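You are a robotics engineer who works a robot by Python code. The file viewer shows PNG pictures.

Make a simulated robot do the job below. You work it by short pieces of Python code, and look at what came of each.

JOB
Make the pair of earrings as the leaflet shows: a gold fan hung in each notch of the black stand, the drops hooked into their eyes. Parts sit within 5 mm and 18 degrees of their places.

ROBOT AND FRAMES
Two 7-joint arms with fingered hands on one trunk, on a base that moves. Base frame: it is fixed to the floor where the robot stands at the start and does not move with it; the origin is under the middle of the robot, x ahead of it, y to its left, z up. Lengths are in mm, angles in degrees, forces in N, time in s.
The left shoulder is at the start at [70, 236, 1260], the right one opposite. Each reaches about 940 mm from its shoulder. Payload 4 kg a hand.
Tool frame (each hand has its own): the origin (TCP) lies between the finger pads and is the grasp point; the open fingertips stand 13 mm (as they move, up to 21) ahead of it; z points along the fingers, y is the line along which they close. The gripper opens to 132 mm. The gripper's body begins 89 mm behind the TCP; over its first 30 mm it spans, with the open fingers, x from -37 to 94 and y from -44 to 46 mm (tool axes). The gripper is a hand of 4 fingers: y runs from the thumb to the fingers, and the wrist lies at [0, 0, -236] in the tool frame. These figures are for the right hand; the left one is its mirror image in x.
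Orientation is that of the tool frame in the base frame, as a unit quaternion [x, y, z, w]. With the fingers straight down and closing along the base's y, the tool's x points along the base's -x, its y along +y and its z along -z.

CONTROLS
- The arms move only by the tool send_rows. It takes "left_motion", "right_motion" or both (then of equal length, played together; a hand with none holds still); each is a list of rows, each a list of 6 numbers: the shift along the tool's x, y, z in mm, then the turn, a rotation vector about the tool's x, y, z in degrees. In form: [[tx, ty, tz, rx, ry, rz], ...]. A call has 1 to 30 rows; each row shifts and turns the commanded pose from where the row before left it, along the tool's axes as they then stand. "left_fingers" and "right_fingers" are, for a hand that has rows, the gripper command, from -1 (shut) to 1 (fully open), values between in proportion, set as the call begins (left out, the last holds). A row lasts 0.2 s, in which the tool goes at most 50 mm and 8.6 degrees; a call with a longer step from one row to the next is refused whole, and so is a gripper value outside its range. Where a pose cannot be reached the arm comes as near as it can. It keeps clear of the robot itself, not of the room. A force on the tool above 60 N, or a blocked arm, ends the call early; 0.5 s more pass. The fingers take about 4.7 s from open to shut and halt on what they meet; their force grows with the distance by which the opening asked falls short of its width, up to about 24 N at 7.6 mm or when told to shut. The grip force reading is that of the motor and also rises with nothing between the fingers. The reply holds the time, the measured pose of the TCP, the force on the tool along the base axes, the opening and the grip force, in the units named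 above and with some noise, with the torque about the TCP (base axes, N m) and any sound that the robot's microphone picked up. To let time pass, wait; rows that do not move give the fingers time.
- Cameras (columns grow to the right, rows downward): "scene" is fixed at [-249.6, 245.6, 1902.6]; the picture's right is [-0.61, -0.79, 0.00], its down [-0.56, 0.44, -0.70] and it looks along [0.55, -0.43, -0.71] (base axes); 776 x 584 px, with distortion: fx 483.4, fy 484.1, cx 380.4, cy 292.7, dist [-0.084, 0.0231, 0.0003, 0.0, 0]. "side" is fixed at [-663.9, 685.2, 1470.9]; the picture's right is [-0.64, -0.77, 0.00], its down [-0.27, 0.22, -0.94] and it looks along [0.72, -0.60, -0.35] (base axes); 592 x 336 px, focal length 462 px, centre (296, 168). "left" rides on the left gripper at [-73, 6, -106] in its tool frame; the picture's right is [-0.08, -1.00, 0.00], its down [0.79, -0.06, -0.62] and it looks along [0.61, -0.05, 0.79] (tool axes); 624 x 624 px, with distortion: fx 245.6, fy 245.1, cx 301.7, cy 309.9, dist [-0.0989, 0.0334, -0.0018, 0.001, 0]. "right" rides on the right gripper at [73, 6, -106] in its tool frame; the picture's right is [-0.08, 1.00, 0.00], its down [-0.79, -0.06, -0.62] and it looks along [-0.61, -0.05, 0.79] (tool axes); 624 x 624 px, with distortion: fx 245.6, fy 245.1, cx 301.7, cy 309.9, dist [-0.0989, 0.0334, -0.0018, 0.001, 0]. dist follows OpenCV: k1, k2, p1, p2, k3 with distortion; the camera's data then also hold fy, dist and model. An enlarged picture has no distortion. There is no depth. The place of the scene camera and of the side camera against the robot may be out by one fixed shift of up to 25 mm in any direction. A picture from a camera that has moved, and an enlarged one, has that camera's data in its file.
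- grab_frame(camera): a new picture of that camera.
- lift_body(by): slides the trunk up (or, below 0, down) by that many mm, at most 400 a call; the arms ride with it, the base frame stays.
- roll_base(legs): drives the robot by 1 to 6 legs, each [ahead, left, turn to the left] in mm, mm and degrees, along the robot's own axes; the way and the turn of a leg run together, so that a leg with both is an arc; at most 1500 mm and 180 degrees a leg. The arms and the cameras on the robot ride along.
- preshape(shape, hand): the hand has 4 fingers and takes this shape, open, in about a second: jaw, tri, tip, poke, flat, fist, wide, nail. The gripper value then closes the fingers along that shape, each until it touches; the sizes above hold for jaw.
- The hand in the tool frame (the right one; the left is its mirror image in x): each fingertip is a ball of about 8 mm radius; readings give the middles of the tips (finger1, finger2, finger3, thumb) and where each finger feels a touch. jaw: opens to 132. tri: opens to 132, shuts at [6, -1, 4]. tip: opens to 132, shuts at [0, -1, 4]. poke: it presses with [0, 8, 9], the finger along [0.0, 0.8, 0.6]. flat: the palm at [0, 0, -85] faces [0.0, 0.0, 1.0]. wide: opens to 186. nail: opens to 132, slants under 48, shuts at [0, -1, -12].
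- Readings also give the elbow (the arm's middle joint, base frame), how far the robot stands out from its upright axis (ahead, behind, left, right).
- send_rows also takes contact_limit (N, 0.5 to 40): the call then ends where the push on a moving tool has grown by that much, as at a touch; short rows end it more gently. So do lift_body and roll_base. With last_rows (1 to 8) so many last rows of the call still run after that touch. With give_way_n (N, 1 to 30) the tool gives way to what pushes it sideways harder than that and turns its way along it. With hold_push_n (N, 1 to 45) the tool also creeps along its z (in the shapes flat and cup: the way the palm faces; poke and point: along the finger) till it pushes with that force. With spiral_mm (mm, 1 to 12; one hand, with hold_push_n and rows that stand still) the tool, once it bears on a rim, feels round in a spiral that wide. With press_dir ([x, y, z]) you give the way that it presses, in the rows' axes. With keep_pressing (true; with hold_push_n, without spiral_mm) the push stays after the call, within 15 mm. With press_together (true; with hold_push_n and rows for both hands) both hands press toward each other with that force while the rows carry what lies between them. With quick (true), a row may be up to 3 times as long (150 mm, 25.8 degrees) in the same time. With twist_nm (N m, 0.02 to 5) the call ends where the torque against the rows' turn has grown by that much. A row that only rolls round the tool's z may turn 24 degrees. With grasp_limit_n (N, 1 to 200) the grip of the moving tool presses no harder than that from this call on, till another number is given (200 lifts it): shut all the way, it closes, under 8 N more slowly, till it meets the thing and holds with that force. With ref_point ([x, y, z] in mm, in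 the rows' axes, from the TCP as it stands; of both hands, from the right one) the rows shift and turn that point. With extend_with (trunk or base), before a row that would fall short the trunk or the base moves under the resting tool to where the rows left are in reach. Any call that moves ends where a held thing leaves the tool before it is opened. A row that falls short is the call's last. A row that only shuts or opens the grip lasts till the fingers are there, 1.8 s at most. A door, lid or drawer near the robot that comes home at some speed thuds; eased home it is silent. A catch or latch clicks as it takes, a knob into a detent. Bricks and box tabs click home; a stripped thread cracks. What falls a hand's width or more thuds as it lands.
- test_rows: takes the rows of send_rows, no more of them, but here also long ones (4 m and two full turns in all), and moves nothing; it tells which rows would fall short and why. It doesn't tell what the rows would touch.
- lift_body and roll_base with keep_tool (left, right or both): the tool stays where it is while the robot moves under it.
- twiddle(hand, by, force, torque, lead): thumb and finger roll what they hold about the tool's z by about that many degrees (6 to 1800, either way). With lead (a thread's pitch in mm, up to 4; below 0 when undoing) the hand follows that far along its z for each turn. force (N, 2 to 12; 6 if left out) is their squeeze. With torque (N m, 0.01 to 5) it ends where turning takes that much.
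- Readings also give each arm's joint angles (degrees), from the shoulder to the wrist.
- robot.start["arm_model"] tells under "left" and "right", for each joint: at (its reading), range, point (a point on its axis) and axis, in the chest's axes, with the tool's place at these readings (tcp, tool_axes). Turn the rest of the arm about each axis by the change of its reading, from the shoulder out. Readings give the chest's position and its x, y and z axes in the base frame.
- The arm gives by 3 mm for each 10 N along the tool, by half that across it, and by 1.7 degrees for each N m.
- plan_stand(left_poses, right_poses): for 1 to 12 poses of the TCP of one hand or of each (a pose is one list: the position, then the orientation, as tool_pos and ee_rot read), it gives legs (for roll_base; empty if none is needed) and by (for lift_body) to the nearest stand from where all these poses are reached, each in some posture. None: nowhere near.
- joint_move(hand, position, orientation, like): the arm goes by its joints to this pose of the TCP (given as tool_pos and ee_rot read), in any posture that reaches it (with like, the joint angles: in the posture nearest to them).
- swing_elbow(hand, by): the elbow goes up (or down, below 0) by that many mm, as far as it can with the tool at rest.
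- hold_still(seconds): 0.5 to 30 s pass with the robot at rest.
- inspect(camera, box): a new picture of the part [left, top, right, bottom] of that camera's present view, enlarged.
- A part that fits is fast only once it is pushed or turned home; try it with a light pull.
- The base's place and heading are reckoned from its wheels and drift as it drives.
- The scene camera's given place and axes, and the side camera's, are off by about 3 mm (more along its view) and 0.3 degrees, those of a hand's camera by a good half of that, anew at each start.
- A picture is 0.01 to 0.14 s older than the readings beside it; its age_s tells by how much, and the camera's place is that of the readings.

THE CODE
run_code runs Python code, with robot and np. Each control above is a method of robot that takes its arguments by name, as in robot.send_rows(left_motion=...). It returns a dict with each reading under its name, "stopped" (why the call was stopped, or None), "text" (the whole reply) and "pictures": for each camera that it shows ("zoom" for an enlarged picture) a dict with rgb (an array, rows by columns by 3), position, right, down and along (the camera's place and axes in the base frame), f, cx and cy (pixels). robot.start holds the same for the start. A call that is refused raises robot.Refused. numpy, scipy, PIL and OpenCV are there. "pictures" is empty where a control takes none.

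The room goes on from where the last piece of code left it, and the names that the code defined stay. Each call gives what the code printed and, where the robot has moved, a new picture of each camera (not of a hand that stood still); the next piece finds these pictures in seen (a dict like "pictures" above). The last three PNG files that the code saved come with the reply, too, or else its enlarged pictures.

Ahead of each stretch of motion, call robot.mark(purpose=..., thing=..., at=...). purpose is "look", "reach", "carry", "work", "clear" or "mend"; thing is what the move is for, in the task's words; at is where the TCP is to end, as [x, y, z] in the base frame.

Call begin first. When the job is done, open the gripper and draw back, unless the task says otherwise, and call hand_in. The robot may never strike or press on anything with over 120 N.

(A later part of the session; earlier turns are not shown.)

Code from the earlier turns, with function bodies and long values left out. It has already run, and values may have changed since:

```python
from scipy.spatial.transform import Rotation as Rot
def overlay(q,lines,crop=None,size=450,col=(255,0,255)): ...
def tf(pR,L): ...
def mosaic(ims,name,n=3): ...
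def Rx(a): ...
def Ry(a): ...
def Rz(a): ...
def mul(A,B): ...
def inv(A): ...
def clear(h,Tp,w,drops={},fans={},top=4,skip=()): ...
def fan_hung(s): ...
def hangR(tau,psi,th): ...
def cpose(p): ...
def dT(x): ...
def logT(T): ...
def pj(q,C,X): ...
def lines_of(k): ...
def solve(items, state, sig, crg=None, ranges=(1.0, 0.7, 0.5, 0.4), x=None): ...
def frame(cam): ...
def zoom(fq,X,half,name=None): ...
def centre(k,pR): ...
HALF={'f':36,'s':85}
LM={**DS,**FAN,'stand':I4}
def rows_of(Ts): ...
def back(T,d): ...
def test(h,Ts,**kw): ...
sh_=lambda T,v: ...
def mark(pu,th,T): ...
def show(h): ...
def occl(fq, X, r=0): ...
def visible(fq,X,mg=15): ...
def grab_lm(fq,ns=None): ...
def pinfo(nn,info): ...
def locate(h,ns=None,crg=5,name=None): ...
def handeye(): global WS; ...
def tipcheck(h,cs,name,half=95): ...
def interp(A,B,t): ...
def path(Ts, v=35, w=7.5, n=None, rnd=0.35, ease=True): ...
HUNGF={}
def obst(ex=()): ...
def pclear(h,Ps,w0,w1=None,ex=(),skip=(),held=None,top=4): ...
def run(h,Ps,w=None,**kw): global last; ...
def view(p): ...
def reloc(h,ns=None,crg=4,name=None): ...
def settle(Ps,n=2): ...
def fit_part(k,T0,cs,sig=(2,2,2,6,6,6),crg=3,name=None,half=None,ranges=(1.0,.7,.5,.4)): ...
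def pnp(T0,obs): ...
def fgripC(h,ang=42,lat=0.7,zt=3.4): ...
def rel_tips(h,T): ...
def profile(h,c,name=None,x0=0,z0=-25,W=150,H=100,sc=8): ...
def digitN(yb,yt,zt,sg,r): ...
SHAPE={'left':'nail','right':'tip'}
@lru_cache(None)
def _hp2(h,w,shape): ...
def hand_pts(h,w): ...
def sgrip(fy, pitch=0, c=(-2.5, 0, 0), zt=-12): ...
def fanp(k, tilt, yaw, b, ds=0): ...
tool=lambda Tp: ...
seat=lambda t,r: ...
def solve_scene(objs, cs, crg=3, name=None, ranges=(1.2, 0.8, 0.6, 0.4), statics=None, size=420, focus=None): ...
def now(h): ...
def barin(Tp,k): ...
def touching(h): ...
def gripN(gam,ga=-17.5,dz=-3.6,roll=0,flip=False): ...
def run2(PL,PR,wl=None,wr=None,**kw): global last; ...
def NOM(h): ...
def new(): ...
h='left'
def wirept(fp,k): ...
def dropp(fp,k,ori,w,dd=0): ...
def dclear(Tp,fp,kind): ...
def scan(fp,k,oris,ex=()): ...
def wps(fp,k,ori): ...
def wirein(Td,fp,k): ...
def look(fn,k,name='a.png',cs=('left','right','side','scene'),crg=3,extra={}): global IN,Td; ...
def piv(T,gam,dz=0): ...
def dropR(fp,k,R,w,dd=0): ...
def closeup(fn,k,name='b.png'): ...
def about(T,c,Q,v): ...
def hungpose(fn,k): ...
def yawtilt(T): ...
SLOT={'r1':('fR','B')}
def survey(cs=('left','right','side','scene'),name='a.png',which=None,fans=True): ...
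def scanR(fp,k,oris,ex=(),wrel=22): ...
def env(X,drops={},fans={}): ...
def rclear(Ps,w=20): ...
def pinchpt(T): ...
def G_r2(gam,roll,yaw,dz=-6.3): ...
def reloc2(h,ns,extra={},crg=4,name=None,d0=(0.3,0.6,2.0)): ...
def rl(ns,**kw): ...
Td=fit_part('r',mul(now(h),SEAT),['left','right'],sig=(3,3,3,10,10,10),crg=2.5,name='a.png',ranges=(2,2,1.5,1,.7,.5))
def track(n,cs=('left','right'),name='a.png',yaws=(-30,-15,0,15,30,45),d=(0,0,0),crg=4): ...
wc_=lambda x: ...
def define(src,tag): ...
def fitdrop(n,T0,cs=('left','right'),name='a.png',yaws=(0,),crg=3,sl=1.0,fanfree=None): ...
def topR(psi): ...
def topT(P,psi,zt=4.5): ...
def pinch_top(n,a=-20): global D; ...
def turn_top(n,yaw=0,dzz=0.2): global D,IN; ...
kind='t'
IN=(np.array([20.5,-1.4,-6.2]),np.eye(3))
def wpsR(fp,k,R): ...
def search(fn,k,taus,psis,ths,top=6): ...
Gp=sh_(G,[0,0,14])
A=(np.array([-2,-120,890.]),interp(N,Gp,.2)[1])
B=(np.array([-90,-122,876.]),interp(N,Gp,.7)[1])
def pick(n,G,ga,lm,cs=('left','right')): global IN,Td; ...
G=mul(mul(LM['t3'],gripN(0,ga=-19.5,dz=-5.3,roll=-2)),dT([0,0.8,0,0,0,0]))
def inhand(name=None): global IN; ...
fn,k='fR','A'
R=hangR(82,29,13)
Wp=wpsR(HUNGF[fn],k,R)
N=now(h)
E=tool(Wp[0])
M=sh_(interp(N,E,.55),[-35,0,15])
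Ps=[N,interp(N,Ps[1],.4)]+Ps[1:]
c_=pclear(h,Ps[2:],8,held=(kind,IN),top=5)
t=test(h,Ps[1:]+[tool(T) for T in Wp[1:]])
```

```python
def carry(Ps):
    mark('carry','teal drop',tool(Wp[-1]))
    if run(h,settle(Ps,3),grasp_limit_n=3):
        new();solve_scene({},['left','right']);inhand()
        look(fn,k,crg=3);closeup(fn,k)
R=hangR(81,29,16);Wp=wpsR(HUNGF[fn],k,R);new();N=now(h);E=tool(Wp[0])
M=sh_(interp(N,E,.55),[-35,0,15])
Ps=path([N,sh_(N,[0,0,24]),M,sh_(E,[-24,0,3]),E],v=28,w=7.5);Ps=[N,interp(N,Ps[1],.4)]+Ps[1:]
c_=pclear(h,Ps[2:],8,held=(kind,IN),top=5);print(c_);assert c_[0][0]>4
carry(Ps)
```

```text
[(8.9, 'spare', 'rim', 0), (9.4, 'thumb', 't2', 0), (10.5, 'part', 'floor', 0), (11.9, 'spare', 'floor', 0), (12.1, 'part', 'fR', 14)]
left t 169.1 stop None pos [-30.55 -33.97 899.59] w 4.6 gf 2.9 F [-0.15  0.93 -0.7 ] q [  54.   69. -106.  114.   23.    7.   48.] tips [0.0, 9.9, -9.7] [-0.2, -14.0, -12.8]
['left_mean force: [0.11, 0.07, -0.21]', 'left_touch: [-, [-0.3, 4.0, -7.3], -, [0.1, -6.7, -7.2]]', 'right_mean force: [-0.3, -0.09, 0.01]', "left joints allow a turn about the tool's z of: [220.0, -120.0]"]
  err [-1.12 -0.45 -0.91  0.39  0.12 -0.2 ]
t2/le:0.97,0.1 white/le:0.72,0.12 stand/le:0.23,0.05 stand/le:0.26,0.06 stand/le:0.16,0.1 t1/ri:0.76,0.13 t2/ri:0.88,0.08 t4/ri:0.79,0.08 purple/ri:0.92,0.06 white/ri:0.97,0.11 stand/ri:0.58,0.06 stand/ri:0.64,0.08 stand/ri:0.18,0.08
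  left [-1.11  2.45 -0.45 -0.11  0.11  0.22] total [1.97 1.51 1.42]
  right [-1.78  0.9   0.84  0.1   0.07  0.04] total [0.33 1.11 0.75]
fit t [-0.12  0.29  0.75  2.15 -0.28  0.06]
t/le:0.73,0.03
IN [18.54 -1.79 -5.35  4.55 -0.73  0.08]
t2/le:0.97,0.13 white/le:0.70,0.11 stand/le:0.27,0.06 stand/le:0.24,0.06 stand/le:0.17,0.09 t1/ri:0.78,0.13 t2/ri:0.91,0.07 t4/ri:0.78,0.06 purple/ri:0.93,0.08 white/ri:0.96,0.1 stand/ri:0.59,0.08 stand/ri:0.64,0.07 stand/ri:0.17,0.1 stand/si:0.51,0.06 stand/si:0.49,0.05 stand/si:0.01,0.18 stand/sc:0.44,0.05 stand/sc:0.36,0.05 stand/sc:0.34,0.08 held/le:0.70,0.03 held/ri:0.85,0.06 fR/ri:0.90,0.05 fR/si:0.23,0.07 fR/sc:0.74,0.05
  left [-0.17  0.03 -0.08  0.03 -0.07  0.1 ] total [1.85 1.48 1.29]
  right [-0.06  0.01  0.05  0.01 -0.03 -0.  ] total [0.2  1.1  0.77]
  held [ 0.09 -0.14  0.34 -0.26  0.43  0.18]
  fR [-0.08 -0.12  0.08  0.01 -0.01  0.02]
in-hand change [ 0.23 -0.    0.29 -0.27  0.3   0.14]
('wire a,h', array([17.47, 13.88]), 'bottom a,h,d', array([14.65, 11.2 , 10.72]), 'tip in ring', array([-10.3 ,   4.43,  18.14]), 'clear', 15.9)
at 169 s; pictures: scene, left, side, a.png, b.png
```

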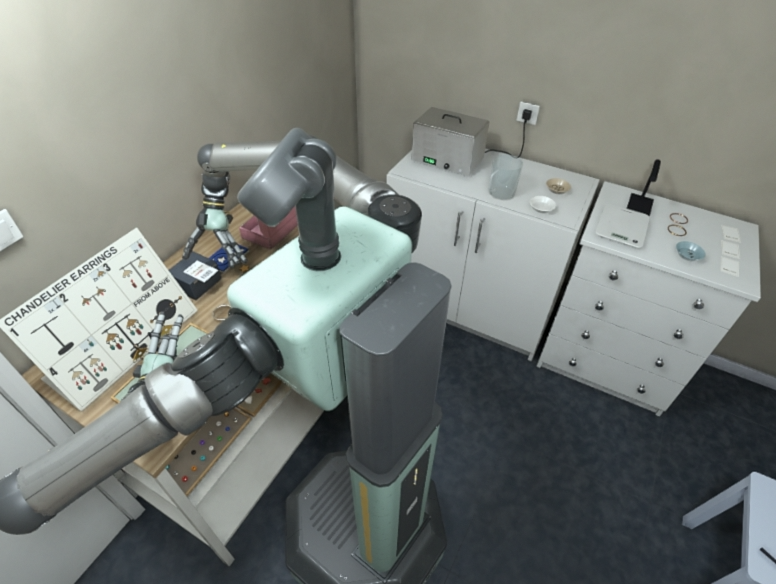

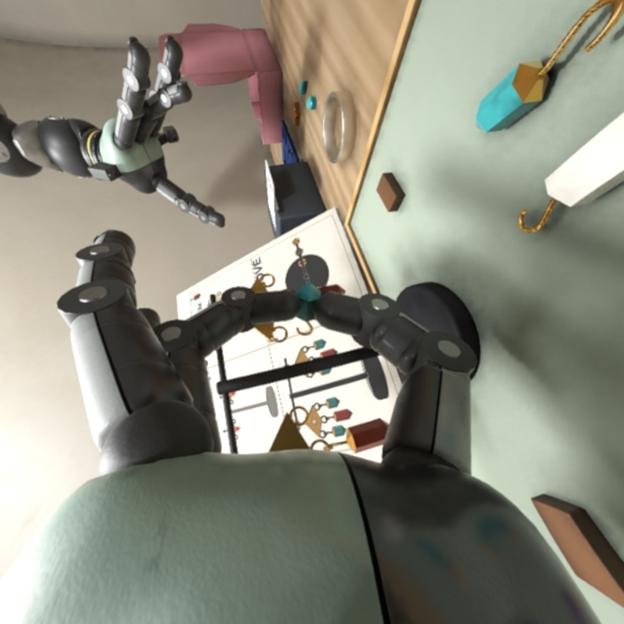

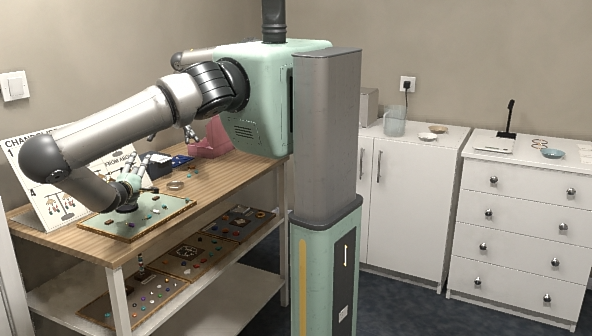

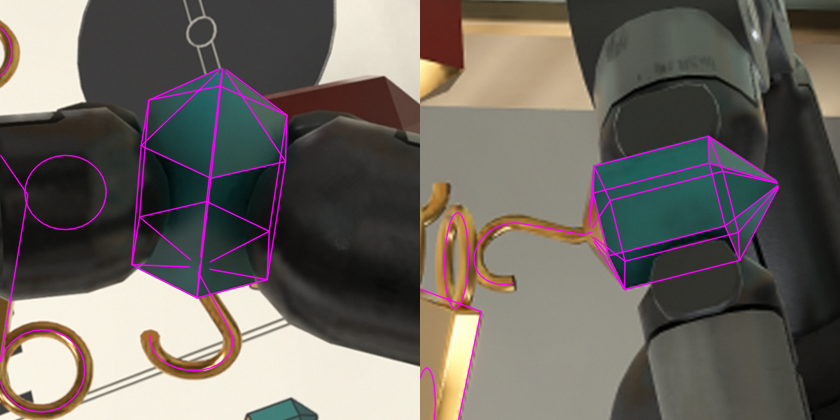

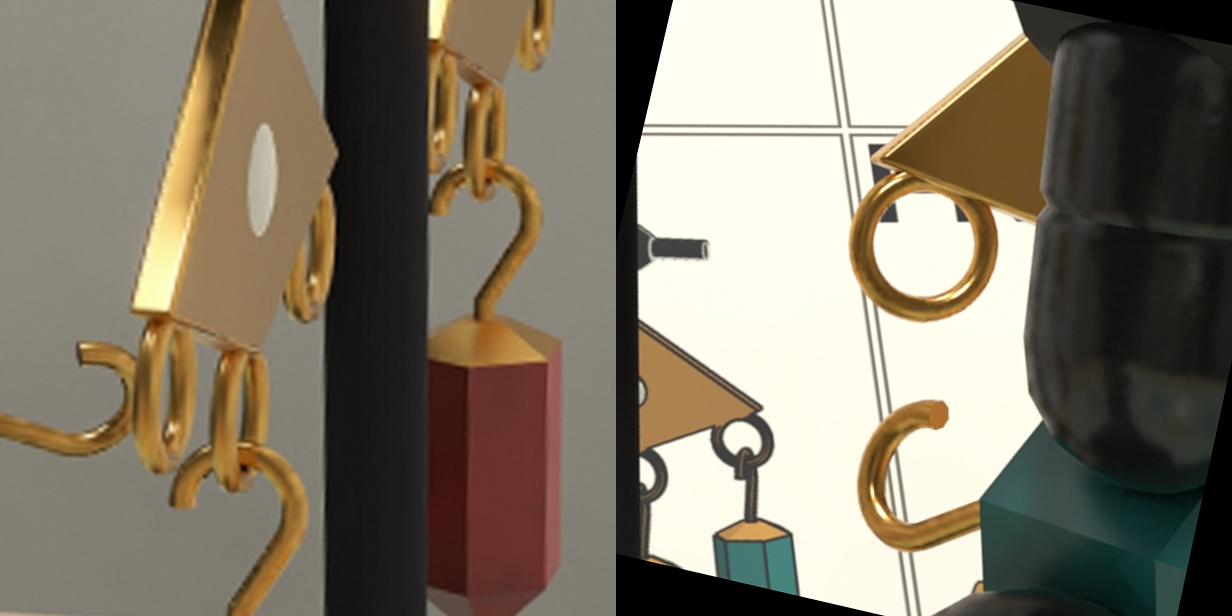

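```python
def under():
    global Wp,R
    new();R=Td[1];Wp=wpsR(HUNGF[fn],k,R)
    Ps=path([now(h),tool(Wp[1]),tool(Wp[2])],v=4.5,rnd=.3);dc=[dclear(mul(T,IN),HUNGF[fn],kind) for T in Ps];c_=pclear(h,Ps,6,top=4);print(len(Ps),dc,c_)
    assert min(dc)>1.2 and c_[0][0]>1.5
    run(h,settle(Ps,2),grasp_limit_n=3);w=look(fn,k,cs=('left','right','scene'));closeup(fn,k);return w
w=under()
```

```text
9 [15.9, 14.0, 10.6, 7.2, 4.6, 3.6, 2.9, 2.0, 2.0] [(6.5, 'thumb', 'post', 6), (6.6, 'finger', 'fR', 6), (7.1, 'spare', 'post', 5), (10.1, 'thumb', 'fR', 8)]
left t 171.2 stop None pos [-11.27 -33.97 906.4 ] w 4.6 gf 3.5 F [0.44 0.79 0.4 ] q [  56.   68. -105.  112.   20.    7.   50.] tips [0.0, 9.9, -9.7] [-0.2, -14.0, -12.8]
['left_mean force: [0.15, 0.01, -0.08]', 'left_touch: [-, [-0.1, 4.1, -7.2], -, [-0.1, -6.7, -7.3]]', 'right_mean force: [0.16, -0.25, -0.14]', "left joints allow a turn about the tool's z of: [230.0, -120.0]"]
  err [-1.64 -0.17 -0.05  0.03  0.04 -0.01]
stand/le:0.24,0.08 stand/le:0.27,0.08 stand/le:0.13,0.08 t1/ri:0.80,0.12 t2/ri:0.87,0.06 t4/ri:0.78,0.08 purple/ri:0.91,0.06 white/ri:0.96,0.13 stand/ri:0.58,0.08 stand/ri:0.62,0.08 stand/ri:0.17,0.09 stand/sc:0.40,0.06 stand/sc:0.47,0.06 stand/sc:0.24,0.08 held/le:0.67,0.04 fR/le:0.58,0.05 held/ri:0.79,0.05 fR/ri:0.89,0.05 fR/sc:0.33,0.06
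  left [ 0.71 -0.93  0.76 -0.04 -0.02 -0.04] total [0.77 0.35 3.17]
  right [-0.01 -0.03 -0.03  0.02  0.01 -0.01] total [0.19 1.04 0.64]
  held [ 0.62  1.14  1.12 -0.02  0.26  0.06]
  fR [-0.05 -0.05 -0.03 -0.05  0.01  0.1 ]
in-hand change [0.31 0.09 0.22 0.03 0.29 0.05]
('wire a,h', array([-3.71,  1.89]), 'bottom a,h,d', array([-3.98,  2.05,  0.47]), 'tip in ring', array([-2.02,  1.56, -3.27]), 'clear', 2.2)
at 171 s; pictures: scene, left, side, a.png, b.png
```

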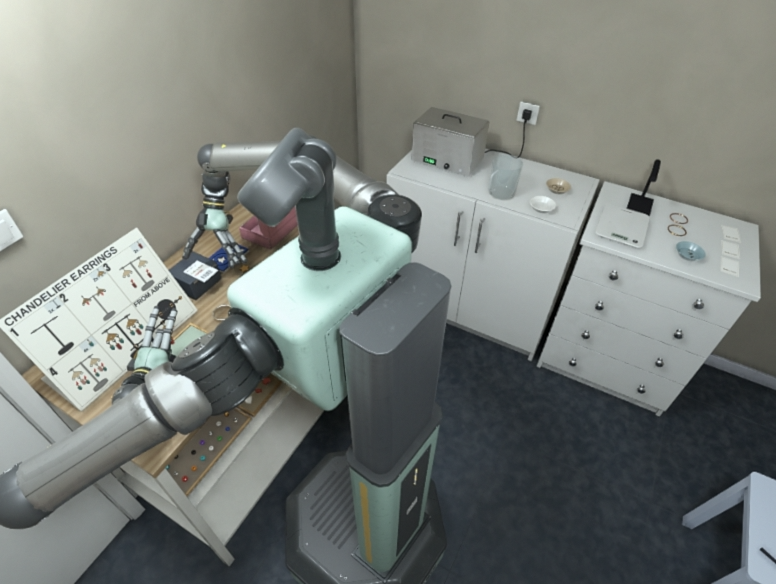

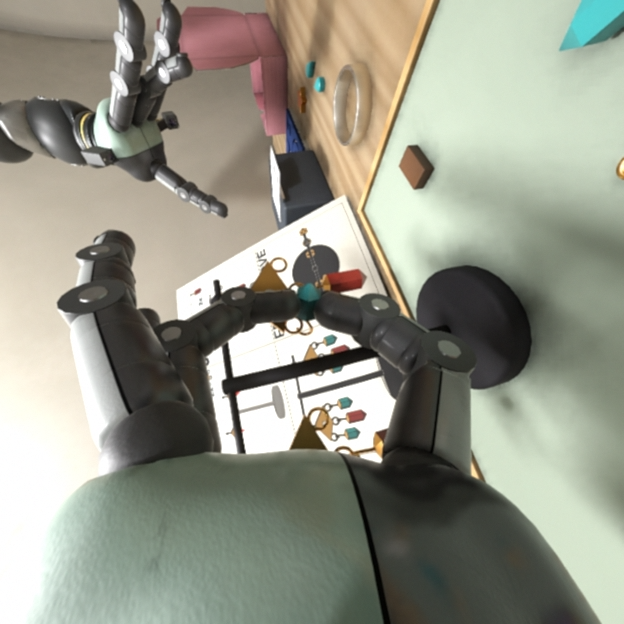

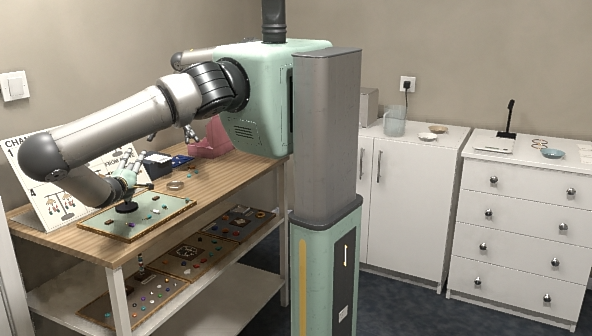

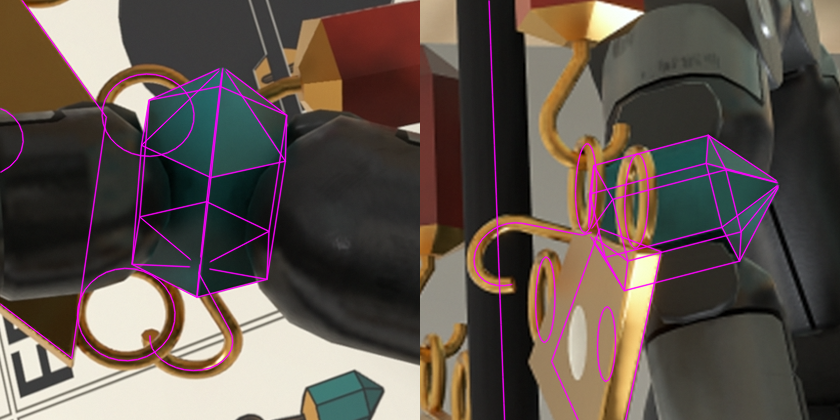

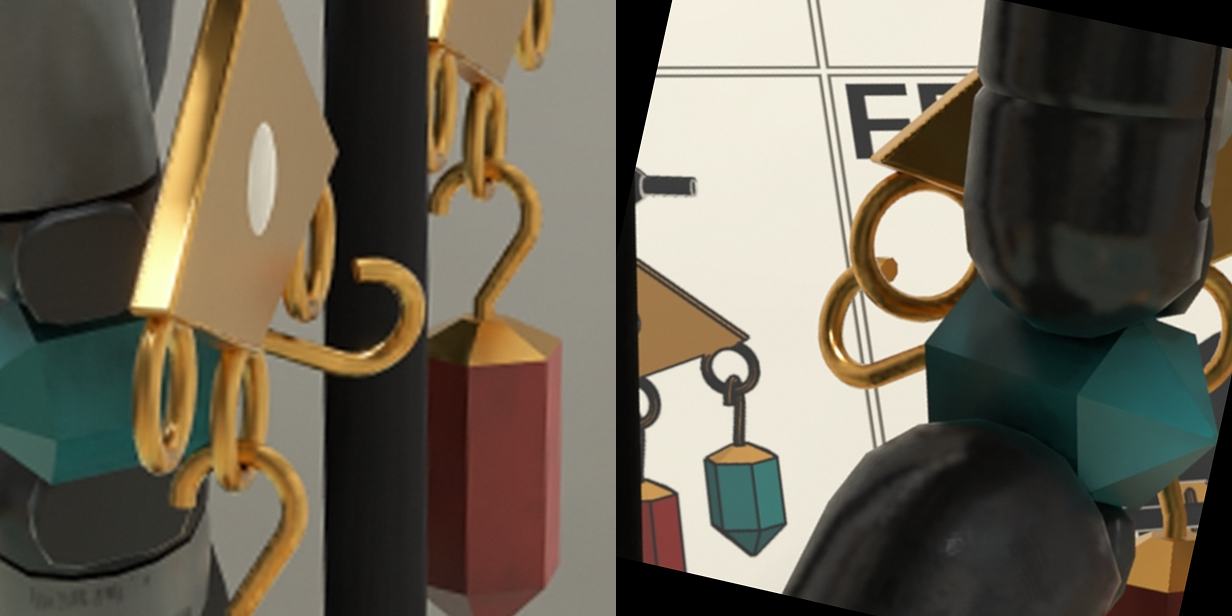

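```python
def through(dt=6):
    global Wp,R
    new();R=Td[1];Wp=wpsR(HUNGF[fn],k,R);R2=R@Rz(dt)
    Ts=sh_(dropR(HUNGF[fn],k,R2,(2.1,0.7)),[-1.0,0,0])
    Ps=path([now(h),tool(Wp[3]),tool(Ts)],v=2.2,w=2);c_=pclear(h,Ps,6,top=3);print(len(Ps),yawtilt(Td),yawtilt(Ts),[dclear(mul(T,IN),HUNGF[fn],kind) for T in Ps],c_)
    assert yawtilt(Ts)[1]<=yawtilt(Td)[1] and c_[0][0]>1.5
    run(h,settle(Ps,1),grasp_limit_n=3);w=look(fn,k,cs=('left','right','scene'));closeup(fn,k);return w
w=through()
N=now(h);Wc=wirept(HUNGF[fn],k)
def tipdown(N,dt,pull): return about(N,wirept(HUNGF[fn],k),Rot.from_rotvec(np.radians(dt)*Td[1][:,2]).as_matrix(),[-pull,0,0.2*pull])
for dt in (7,12,17,22):
  for pull in (3,6):
    A=tipdown(N,dt,pull);B=sh_(A,A[1][:,1]*3);print(dt,pull,yawtilt(mul(A,IN)),pclear(h,[A],6,top=2),pclear(h,path([B,back(B,30)],v=5),22,top=2))
```

```text
7 ('tilt', np.float64(81.3), 'yaw', np.float64(45.6)) ('tilt', np.float64(75.6), 'yaw', np.float64(44.0)) [2.2, 1.8, 1.3, 0.9, 0.0, -0.7, -1.1] [(7.4, 'finger', 'fR', 0), (7.9, 'thumb', 'post', 0), (10.4, 'thumb', 'fR', 0)]
left t 172.7 stop None pos [-14.92 -35.13 906.1 ] w 4.6 gf 2.9 F [-0.42  0.29 -0.4 ] q [  56.   68. -105.  113.   20.    8.   44.] tips [0.0, 9.9, -9.7] [-0.2, -14.0, -12.8]
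['left_touch: [-, [0.2, 4.4, -6.4], -, [-0.3, -7.5, -7.5]]', "left joints allow a turn about the tool's z of: [220.0, -130.0]"]
  err [ 2.11 -0.04 -0.11 -0.2  -0.46 -0.04]
stand/le:0.24,0.08 stand/le:0.24,0.07 stand/le:0.13,0.08 t1/ri:0.80,0.13 t2/ri:0.89,0.07 t4/ri:0.78,0.06 purple/ri:0.92,0.06 white/ri:0.97,0.13 stand/ri:0.61,0.08 stand/ri:0.65,0.08 stand/ri:0.19,0.07 stand/sc:0.41,0.05 stand/sc:0.40,0.05 stand/sc:0.32,0.06 held/le:0.72,0.03 held/ri:0.83,0.03 fR/ri:0.75,0.14 fR/sc:0.35,0.11
  left [-2.33 -0.74 -0.29  0.01  0.01  0.01] total [0.56 0.76 1.18]
  right [ 0.11 -0.02 -0.06 -0.   -0.01 -0.  ] total [0.27 1.02 0.7 ]
  held [-2.53  0.18 -0.48  0.23 -0.13 -0.07]
  fR [-0.08 -0.02  0.17 -0.25 -0.09 -0.22]
in-hand change [-0.11 -0.02 -0.07  0.21 -0.13 -0.06]
('wire a,h', array([3.77, 0.59]), 'bottom a,h,d', array([2.55, 0.9 , 2.26]), 'tip in ring', array([-1.68, -0.47,  3.53]), 'clear', -1.5)
7 3 ('tilt', np.float64(69.2), 'yaw', np.float64(41.9)) [(9.2, 'thumb', 'post', 0), (17.4, 'thumb', 'fR', 0)] [(7.8, 'thumb', 'post', 0), (16.9, 'thumb', 'r2', 1)]
7 6 ('tilt', np.float64(69.2), 'yaw', np.float64(41.9)) [(12.1, 'thumb', 'post', 0), (19.7, 'thumb', 'fR', 0)] [(10.7, 'thumb', 'post', 0), (19.6, 'thumb', 'r2', 0)]
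12 3 ('tilt', np.float64(64.5), 'yaw', np.float64(40.8)) [(6.0, 'thumb', 'post', 0), (12.4, 'thumb', 'r2', 0)] [(4.3, 'thumb', 'post', 0), (11.6, 'thumb', 'r2', 1)]
12 6 ('tilt', np.float64(64.5), 'yaw', np.float64(40.8)) [(9.0, 'thumb', 'post', 0), (14.8, 'thumb', 'r2', 0)] [(7.3, 'thumb', 'post', 0), (14.2, 'thumb', 'r2', 0)]
17 3 ('tilt', np.float64(59.8), 'yaw', np.float64(39.7)) [(2.8, 'thumb', 'post', 0), (7.2, 'thumb', 'r2', 0)] [(0.9, 'thumb', 'post', 0), (6.2, 'thumb', 'r2', 1)]
17 6 ('tilt', np.float64(59.8), 'yaw', np.float64(39.7)) [(5.8, 'thumb', 'post', 0), (9.6, 'thumb', 'r2', 0)] [(3.9, 'thumb', 'post', 0), (8.9, 'thumb', 'r2', 0)]
22 3 ('tilt', np.float64(55.2), 'yaw', np.float64(38.7)) [(-0.3, 'thumb', 'post', 0), (2.2, 'thumb', 'r2', 0)] [(-2.3, 'thumb', 'post', 0), (0.9, 'thumb', 'r2', 1)]
22 6 ('tilt', np.float64(55.2), 'yaw', np.float64(38.7)) [(2.7, 'thumb', 'post', 0), (4.5, 'thumb', 'r2', 0)] [(0.6, 'thumb', 'post', 0), (3.6, 'thumb', 'r2', 0)]
at 173 s; pictures: scene, left, side, a.png, b.png
```

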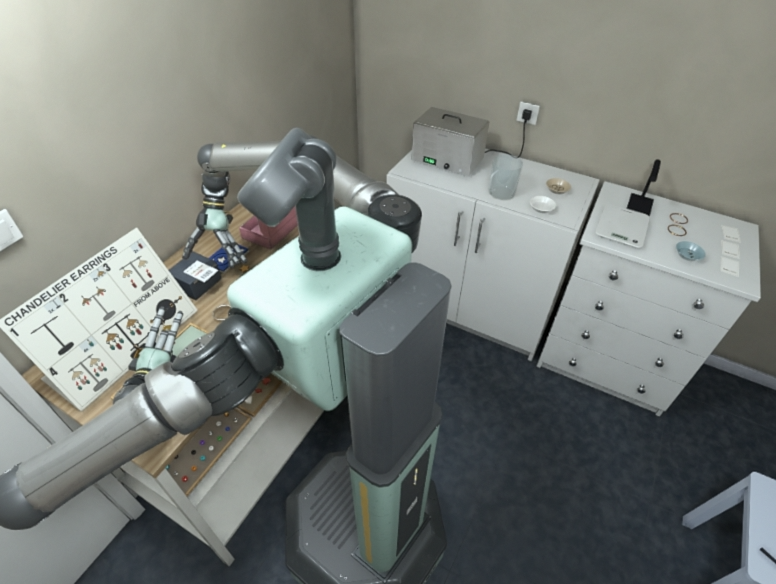

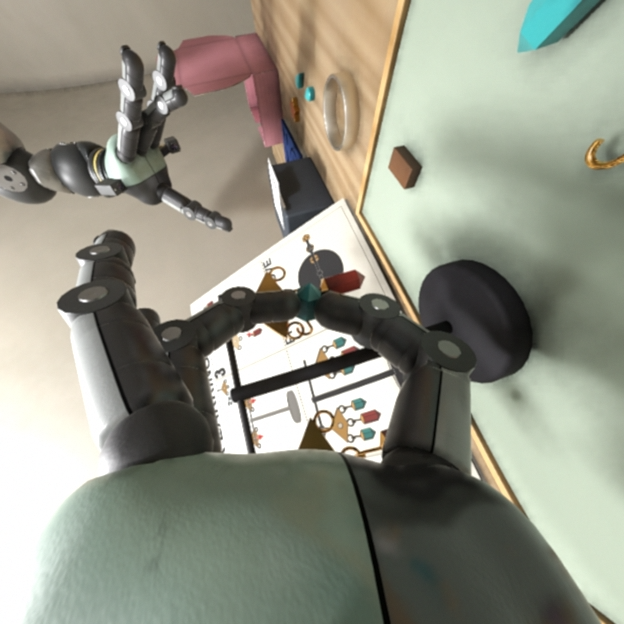

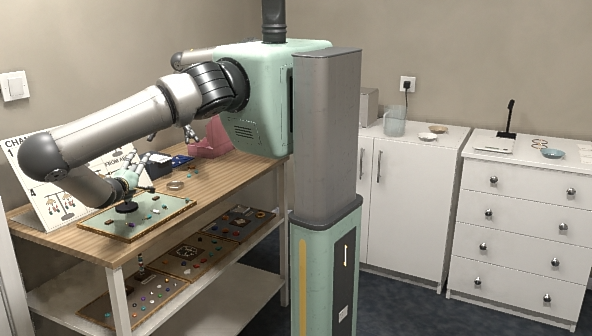

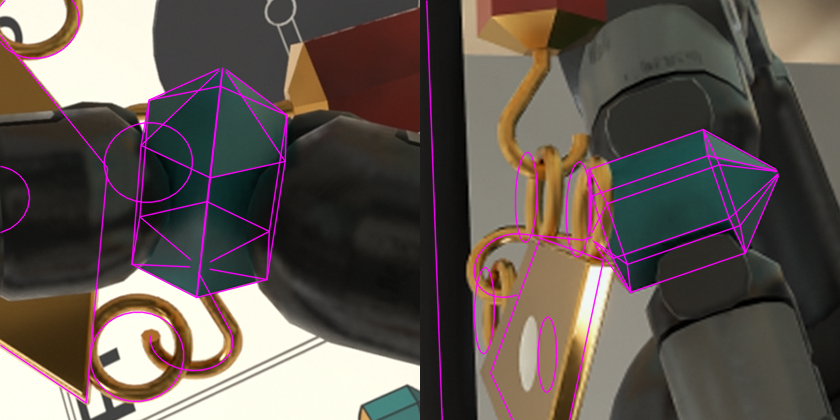

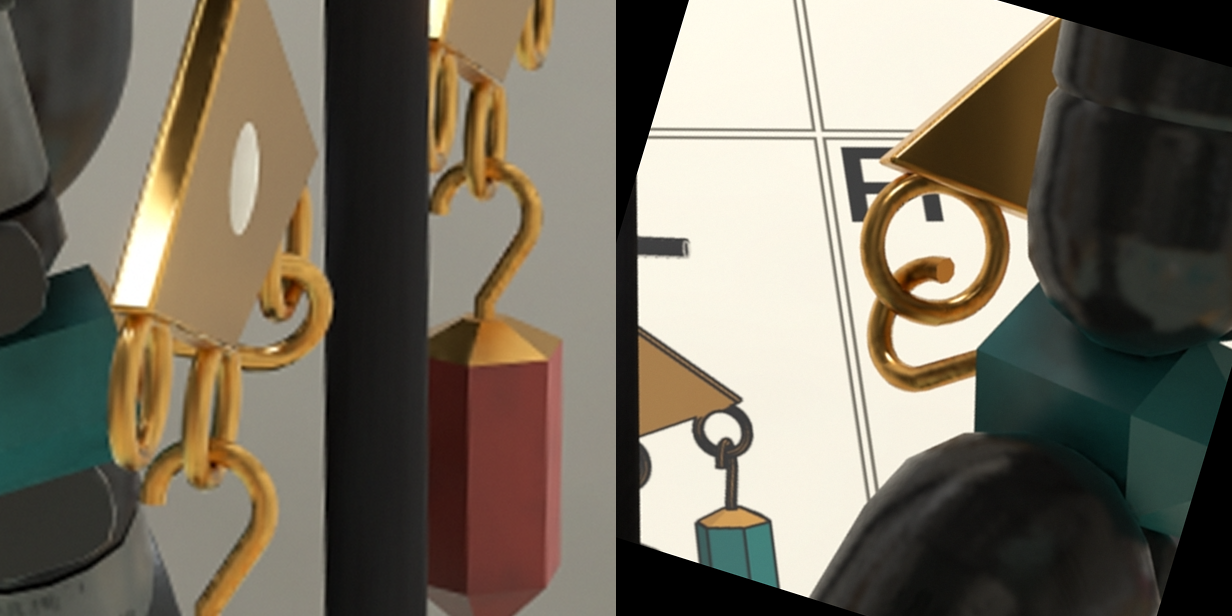

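```python
def letgo(dt,pull):
    new();N=now(h);A=tipdown(N,dt,pull)
    run(h,path([N,A],v=3.5,w=4),grasp_limit_n=3)
    new();N=now(h);B=sh_(N,N[1][:,1]*3);mark('clear','teal drop',back(B,32))
    run(h,[N,N,interp(N,B,.3),interp(N,B,.7),B,B],20)
    closeup(fn,k);zoom(frame('right'),wirept(HUNGF[fn],k)-[10,0,5],55,'a.png')
letgo(11,4)
```

```text
left t 174.0 stop None pos [-20.79 -32.9  901.5 ] w 4.6 gf 2.7 F [ 0.45 -0.73 -0.7 ] q [  56.   68. -106.  112.   20.    9.   32.] tips [0.0, 9.9, -9.7] [-0.2, -14.0, -12.8]
['left_touch: [-, [-0.5, 3.6, -6.8], -, [-0.3, -7.1, -7.4]]', "left joints allow a turn about the tool's z of: [210.0, -140.0]"]
  err [-0.11 -1.7  -0.78  0.07  0.42  0.19]
left t 176.1 stop None pos [-21.81 -37.41 904.81] w 20.1 gf 0.1 F [ 0.54 -0.01  0.5 ] q [  57.   68. -106.  113.   20.    8.   32.] tips [-0.3, 18.3, -11.0] [-0.2, -20.2, -12.0]
["left joints allow a turn about the tool's z of: [210.0, -140.0]"]
  err [-0.98  1.96  2.59  0.08 -0.04 -0.11]
at 177 s; pictures: scene, left, side, b.png, a.png
```

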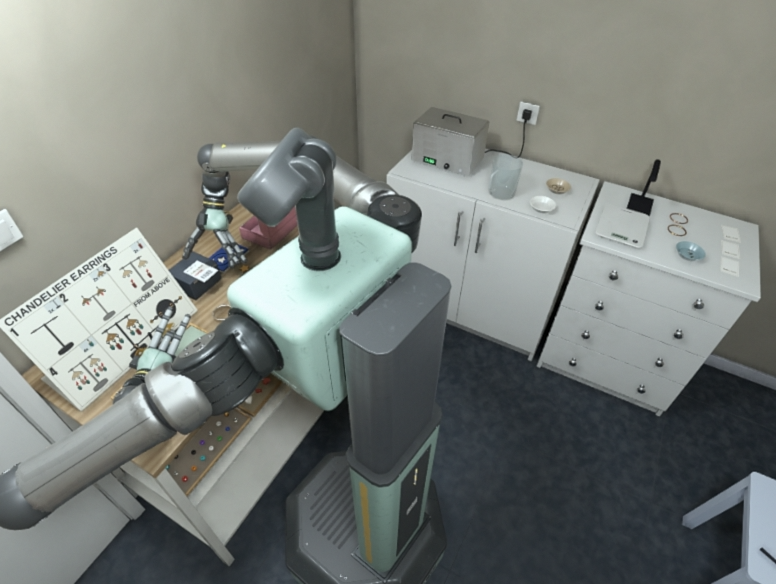

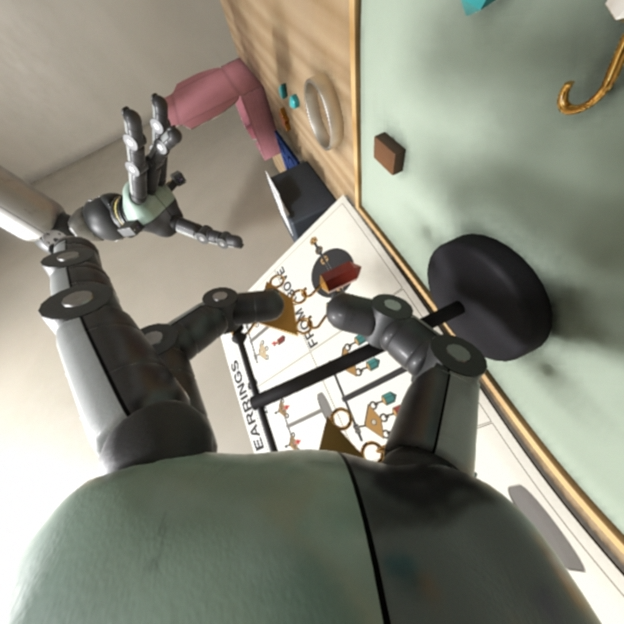

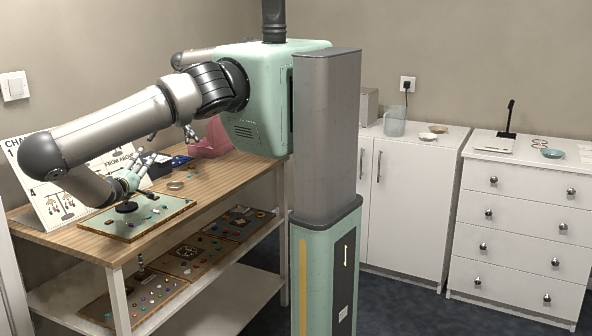

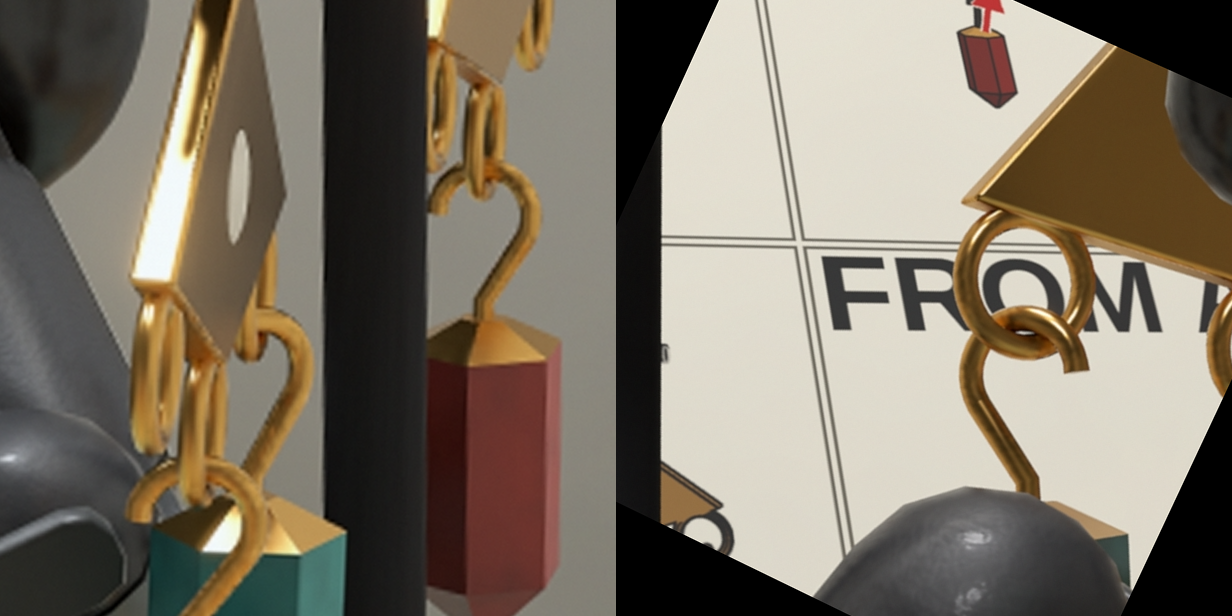

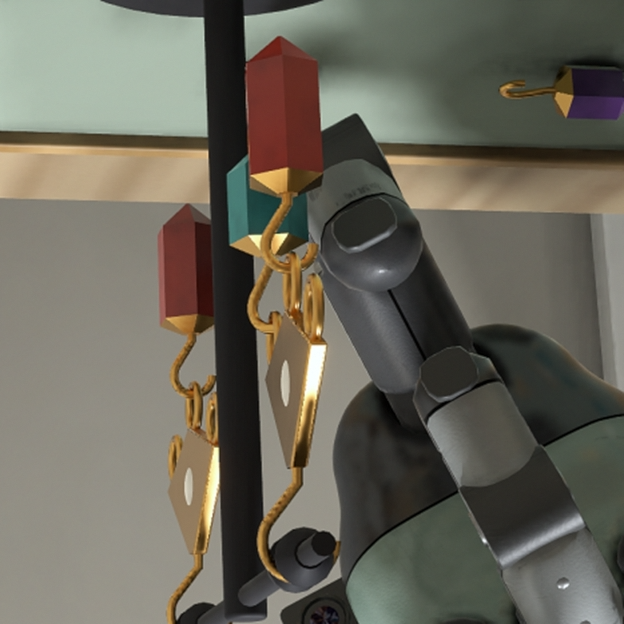

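```python
SLOT['t3']=('fR','A')
def fanpose(fn,roll,yaw,sw=0):
    s=44.7 if fn=='fL' else -44.7;return about(fan_hung(s),np.array([0,s,956.5]),Rz(yaw)@Ry(sw)@Rx(roll),[0.3,0.3,0])
def fanstate(T):
    n=T[1][:,2];x=T[1][:,0];return 'yaw',np.degrees(np.arctan2(-n[1],-n[0])).round(1),'lean',np.degrees(np.arcsin(T[1][2,1])).round(1),'swing',np.degrees(np.arcsin(n[2])).round(1)
def fitfan(fn,cs=('left','right','side','scene'),rolls=(-9,-5,0,5,9),yaws=(-8,0,8),name='b.png'):
    fq={c:frame(c) for c in cs};X=centre('f',fanpose(fn,0,0))
    its=[(zoom(fq[c],X,HALF.get('f',24)+8),'f') for c in cs if visible(fq[c],X)];cp=[cpose(q) for q,_ in its];bs=None
    Cc=(np.array([28.,0,0]),np.eye(3))
    for ro in rolls:
        for y in yaws:
            T1=fanpose(fn,ro,y);mk=lambda x:mul(T1,mul(mul(Cc,dT(x)),inv(Cc)))
            x,info,obs=solve(its,lambda x:[(c,mk(x)) for c in cp],[.4,.6,.4,4,2,3],None,(1.8,1.2,.8,.5,.4));T=mk(x)
            sc=sum((np.abs(np.sum((pj(q,c,tf(T,o[0]))-o[1])*o[2],1))<.15).sum() for (q,_),c,o in zip(its,cp,obs))
            if bs is None or sc>bs[0]: bs=(sc,T,info)
    HUNGF[fn]=bs[1];print(fn,bs[1][0],fanstate(bs[1]),end=' ');pinfo([fn]*len(its),bs[2])
    if name: mosaic([overlay(q,[tf(bs[1],L) for L in lines_of('f')],size=400) for q,_ in its],name,len(its))
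new();solve_scene({},['left','right']);fitfan('fR',rolls=(-10,-7,-4),yaws=(0,5,10))
survey(fans=False,cs=('left','right','scene'),which=['r1','t3'])
print(clear(h,now(h),20,*obst()))
```

```text
stand/le:0.19,0.06 stand/le:0.31,0.05 stand/le:0.16,0.06 t1/ri:0.78,0.13 t2/ri:0.88,0.08 t4/ri:0.79,0.08 purple/ri:0.92,0.08 white/ri:0.98,0.11 stand/ri:0.59,0.08 stand/ri:0.65,0.08 stand/ri:0.19,0.1
  left [-1.27  1.72  0.15  0.   -0.02 -0.02] total [0.04 0.69 1.06]
  right [-0.03  0.01  0.09 -0.01 -0.    0.01] total [0.28 1.05 0.75]
fR [  0.97 -48.62 924.72] ('yaw', np.float64(3.8), 'lean', np.float64(-6.6), 'swing', np.float64(-0.3)) fR/le:0.77,0.15 fR/ri:0.87,0.11 fR/si:0.16,0.14 fR/sc:0.49,0.08
r1 [  1.4  -50.97 902.22] ('tilt', np.float64(0.6), 'yaw', np.float64(15.7)) r1/le:0.71,0.07 r1/ri:0.95,0.07
t3 [ -0.35 -29.34 906.65] ('tilt', np.float64(1.0), 'yaw', np.float64(39.0)) t3/le:0.43,0.17 t3/ri:0.83,0.07 t3/sc:0.25,0.09
[(7.7, 'thumb', 'post'), (9.3, 'thumb', 't3'), (15.3, 'thumb', 'r2'), (18.8, 'thumb', 'fR')]
at 177 s; pictures: b.png, a.png
```

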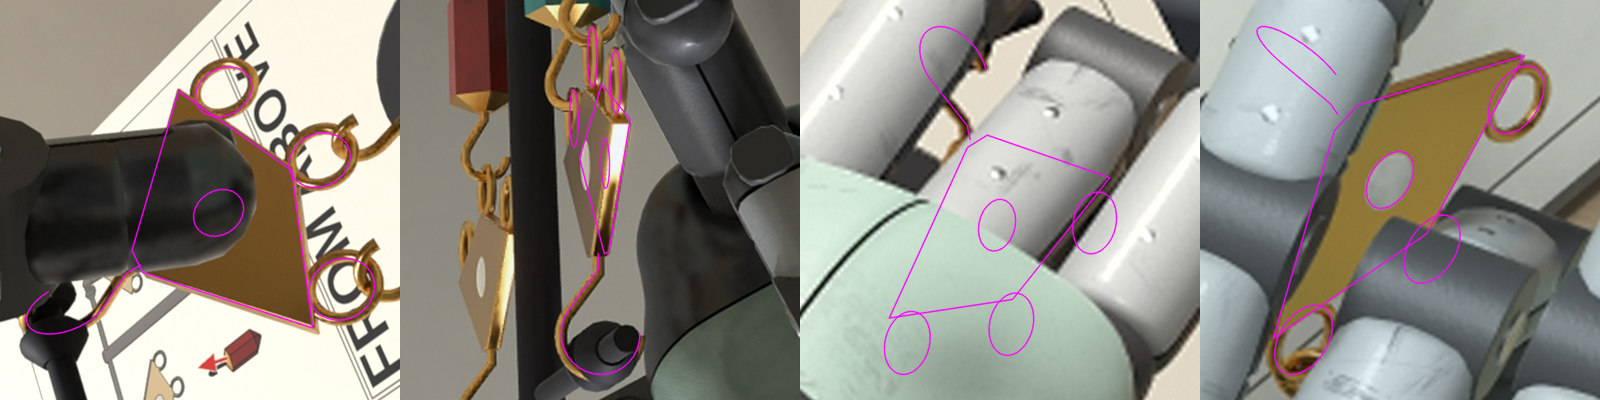

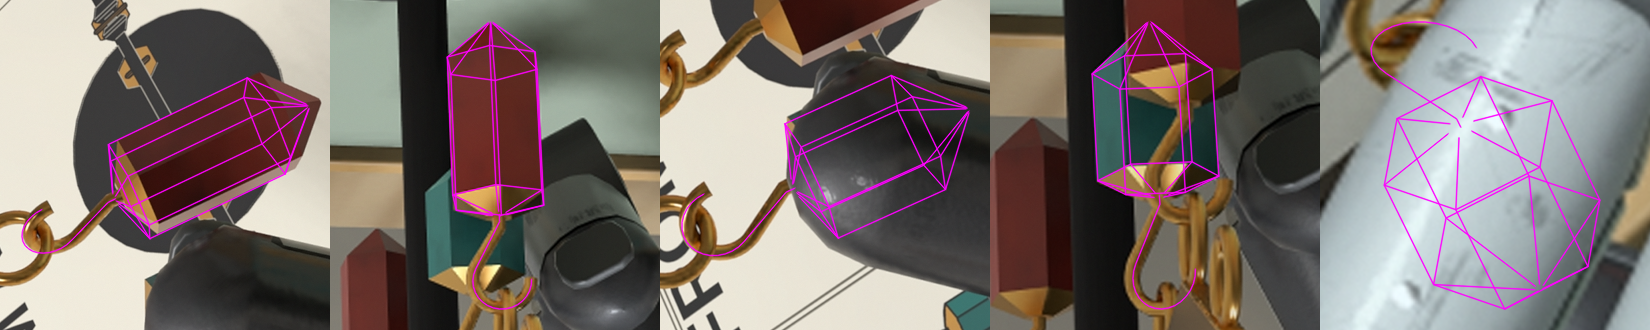

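```python
new()
def Gt(n,ga=-19.5,gam=0,roll=-2,yaw=0,dz=-5.3,dy=0.8,flip=False):
    T=mul(mul(LM[n],gripN(gam,ga=ga,dz=dz,roll=roll,flip=flip)),dT([0,dy,0,0,0,0]));return about(T,pinchpt(T),Rz(yaw),[0,0,0])
for n in ('t2','t4'):
  for ga in (-17.5,-19.5):
    for roll in (-2,-4,-6):
        print(n,ga,roll,clear(h,Gt(n,ga,0,roll),18,*obst([n]),top=6))
print(tf(inv(LM['t2']),tf(LM['white'],np.array([[-37.5,0,0],[-31.5,0,0],[-11.5,0,0]]))))
```

```text
t2 -17.5 -2 [(-5.0, 'spare', 'floor'), (1.4, 'finger', 'white'), (2.0, 'spare', 'foot'), (2.4, 'thumb', 'floor'), (3.2, 'finger', 'floor'), (4.3, 'spare', 'table')]
t2 -17.5 -4 [(-1.8, 'spare', 'floor'), (1.8, 'thumb', 'floor'), (2.7, 'finger', 'white'), (2.7, 'spare', 'foot'), (3.8, 'finger', 'floor'), (7.5, 'spare', 'table')]
t2 -17.5 -6 [(1.2, 'thumb', 'floor'), (1.4, 'spare', 'floor'), (2.8, 'spare', 'foot'), (4.0, 'finger', 'white'), (4.4, 'finger', 'floor'), (10.1, 'spare', 't1')]
t2 -19.5 -2 [(-5.0, 'spare', 'floor'), (0.1, 'spare', 'foot'), (1.8, 'finger', 'white'), (2.4, 'thumb', 'floor'), (3.1, 'finger', 'floor'), (4.3, 'spare', 'table')]
t2 -19.5 -4 [(-1.8, 'spare', 'floor'), (0.8, 'spare', 'foot'), (1.8, 'thumb', 'floor'), (3.1, 'finger', 'white'), (3.8, 'finger', 'floor'), (7.5, 'spare', 'table')]
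t2 -19.5 -6 [(0.8, 'spare', 'foot'), (1.2, 'thumb', 'floor'), (1.4, 'spare', 'floor'), (4.4, 'finger', 'floor'), (4.4, 'finger', 'white'), (10.5, 'thumb', 'table')]
t4 -17.5 -2 [(-4.4, 'spare', 'floor'), (-0.9, 'spare', 't2'), (-0.7, 'thumb', 'rim'), (2.4, 'thumb', 'floor'), (3.3, 'finger', 'floor'), (4.9, 'spare', 'table')]
t4 -17.5 -4 [(-1.2, 'spare', 'floor'), (-1.2, 'thumb', 'rim'), (0.6, 'spare', 't2'), (1.8, 'thumb', 'floor'), (3.9, 'finger', 'floor'), (8.1, 'spare', 'table')]
t4 -17.5 -6 [(-1.8, 'thumb', 'rim'), (1.2, 'thumb', 'floor'), (2.0, 'spare', 'floor'), (2.3, 'spare', 't2'), (4.6, 'finger', 'floor'), (10.5, 'thumb', 'table')]
t4 -19.5 -2 [(-4.4, 'spare', 'floor'), (-1.1, 'thumb', 'rim'), (0.3, 'spare', 't2'), (2.4, 'thumb', 'floor'), (3.3, 'finger', 'floor'), (4.9, 'spare', 'table')]
t4 -19.5 -4 [(-1.7, 'thumb', 'rim'), (-1.2, 'spare', 'floor'), (1.7, 'spare', 't2'), (1.8, 'thumb', 'floor'), (3.9, 'finger', 'floor'), (8.1, 'spare', 'table')]
t4 -19.5 -6 [(-2.3, 'thumb', 'rim'), (1.2, 'thumb', 'floor'), (2.0, 'spare', 'floor'), (3.4, 'spare', 't2'), (4.6, 'finger', 'floor'), (10.5, 'thumb', 'table')]
[[18.24 27.27 -0.03]
 [12.84 29.88 -0.06]
 [-5.18 38.56 -0.14]]
at 177 s; pictures: none, as the robot has not moved
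```

```python
new();N=now(h);G=Gt('t2',-18.5,0,-5,yaw=4,dz=-5.7);Gp=sh_(G,[0,0,14]);print(clear(h,G,18,*obst(['t2']),top=6))
A=sh_(back(N,14),[-22,0,4]);Mid=topR(-20)
M=(np.array([-125,-40,905.]),interp(N,(N[0],Mid),.92)[1]);B=(Gp[0]+[-4,-2,32],interp((N[0],Mid),Gp,.85)[1])
Ps=path([N,A,M,B,Gp],v=25,w=8,rnd=.35);c_=pclear(h,Ps,20,top=6);t=test(h,Ps[1:31]);print(len(Ps),c_,t,rclear(Ps))
print(robot.test_rows(left_motion=rows_of(Ps[::2]+Ps[-1:]))['text'][:300])
```

```text
[(0.2, 'spare', 'floor'), (1.9, 'thumb', 'floor'), (3.5, 'finger', 'white'), (4.5, 'finger', 'floor'), (5.3, 'spare', 't1'), (7.6, 'spare', 'foot')]
31 [(7.7, 'thumb', 'post', 0), (9.2, 'thumb', 't2', 30), (9.3, 'spare', 'foot', 30), (9.3, 'thumb', 't3', 0), (11.6, 'cam', 'fR', 26), (12.0, 'finger', 't2', 30)] every row is in reach 171.0
every row is in reach
left fingertips at the last pose, as now bent (base frame): [[673.0, 239.0, 847.0], [651.0, 154.0, 839.0], [627.0, 239.0, 846.0], [652.0, 116.0, 837.0]]
at 177 s; pictures: scene, side
```

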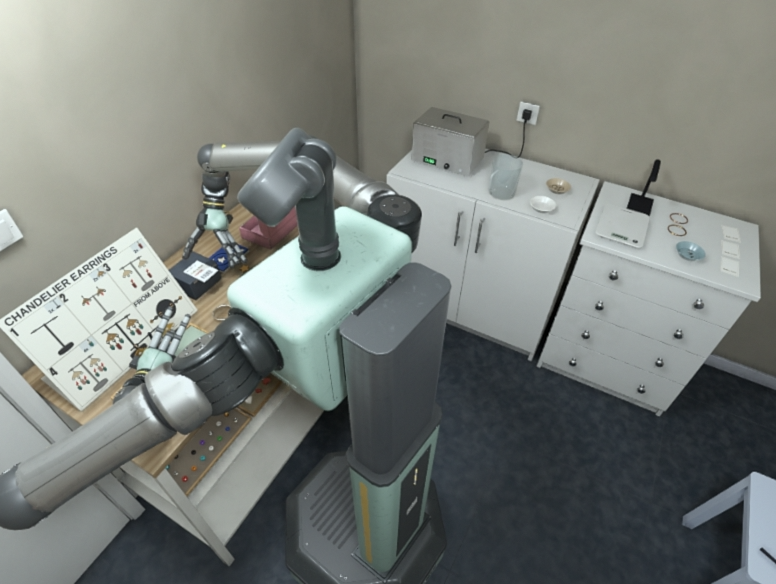

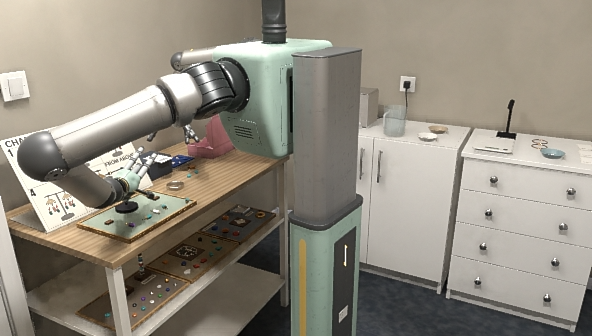

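```python
new();N=now(h);print(np.linalg.norm(logT(mul(inv(N),Gp))[3:]))
M=(np.array([-120,-45,905.]),interp(N,Gp,.45)[1]);B=(Gp[0]+[-14,-4,34],interp(N,Gp,.9)[1])
P1=path([N,A,M,B,Gp],v=25,w=8,rnd=.35);c_=pclear(h,P1,20,top=6);t=test(h,P1[1:31]);print(len(P1),c_,t,rclear(P1))
assert t.startswith('every') and c_[0][0]>6 and len(P1)<=29
mark('reach','teal drop',G);run(h,settle(P1,2),17)
new();solve_scene({},['left','right']);print(rel_tips(h,LM['t2']))
fitfan('fR',rolls=(-8,-5),yaws=(0,5));survey(fans=False,cs=('right','side','scene'))
```

```text
159.1277405930665
24 [(7.7, 'thumb', 'post', 0), (9.2, 'thumb', 't2', 23), (9.3, 'spare', 'foot', 23), (9.3, 'thumb', 't3', 0), (12.0, 'finger', 't2', 23), (13.0, 'spare', 't1', 23)] left hand would fall short: row 12, 13, 14, 15, 16, 17, 18, 19, 20, 23 (row 12: the arm would meet the robot's body; short by 3.0 mm and 6.0 degrees; another posture of the arm reaches the last pose; with extend_with the robot looks for a place from which the rows are in reach) 154.0
Traceback (most recent call last):
  File "code132", line 4, in <module>
    assert t.startswith('every') and c_[0][0]>6 and len(P1)<=29
           ^^^^^^^^^^^^^^^^^^^^^^^^^^^^^^^^^^^^^^^^^^^^^^^^^^^^
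AssertionError
at 177 s; pictures: scene, side
```

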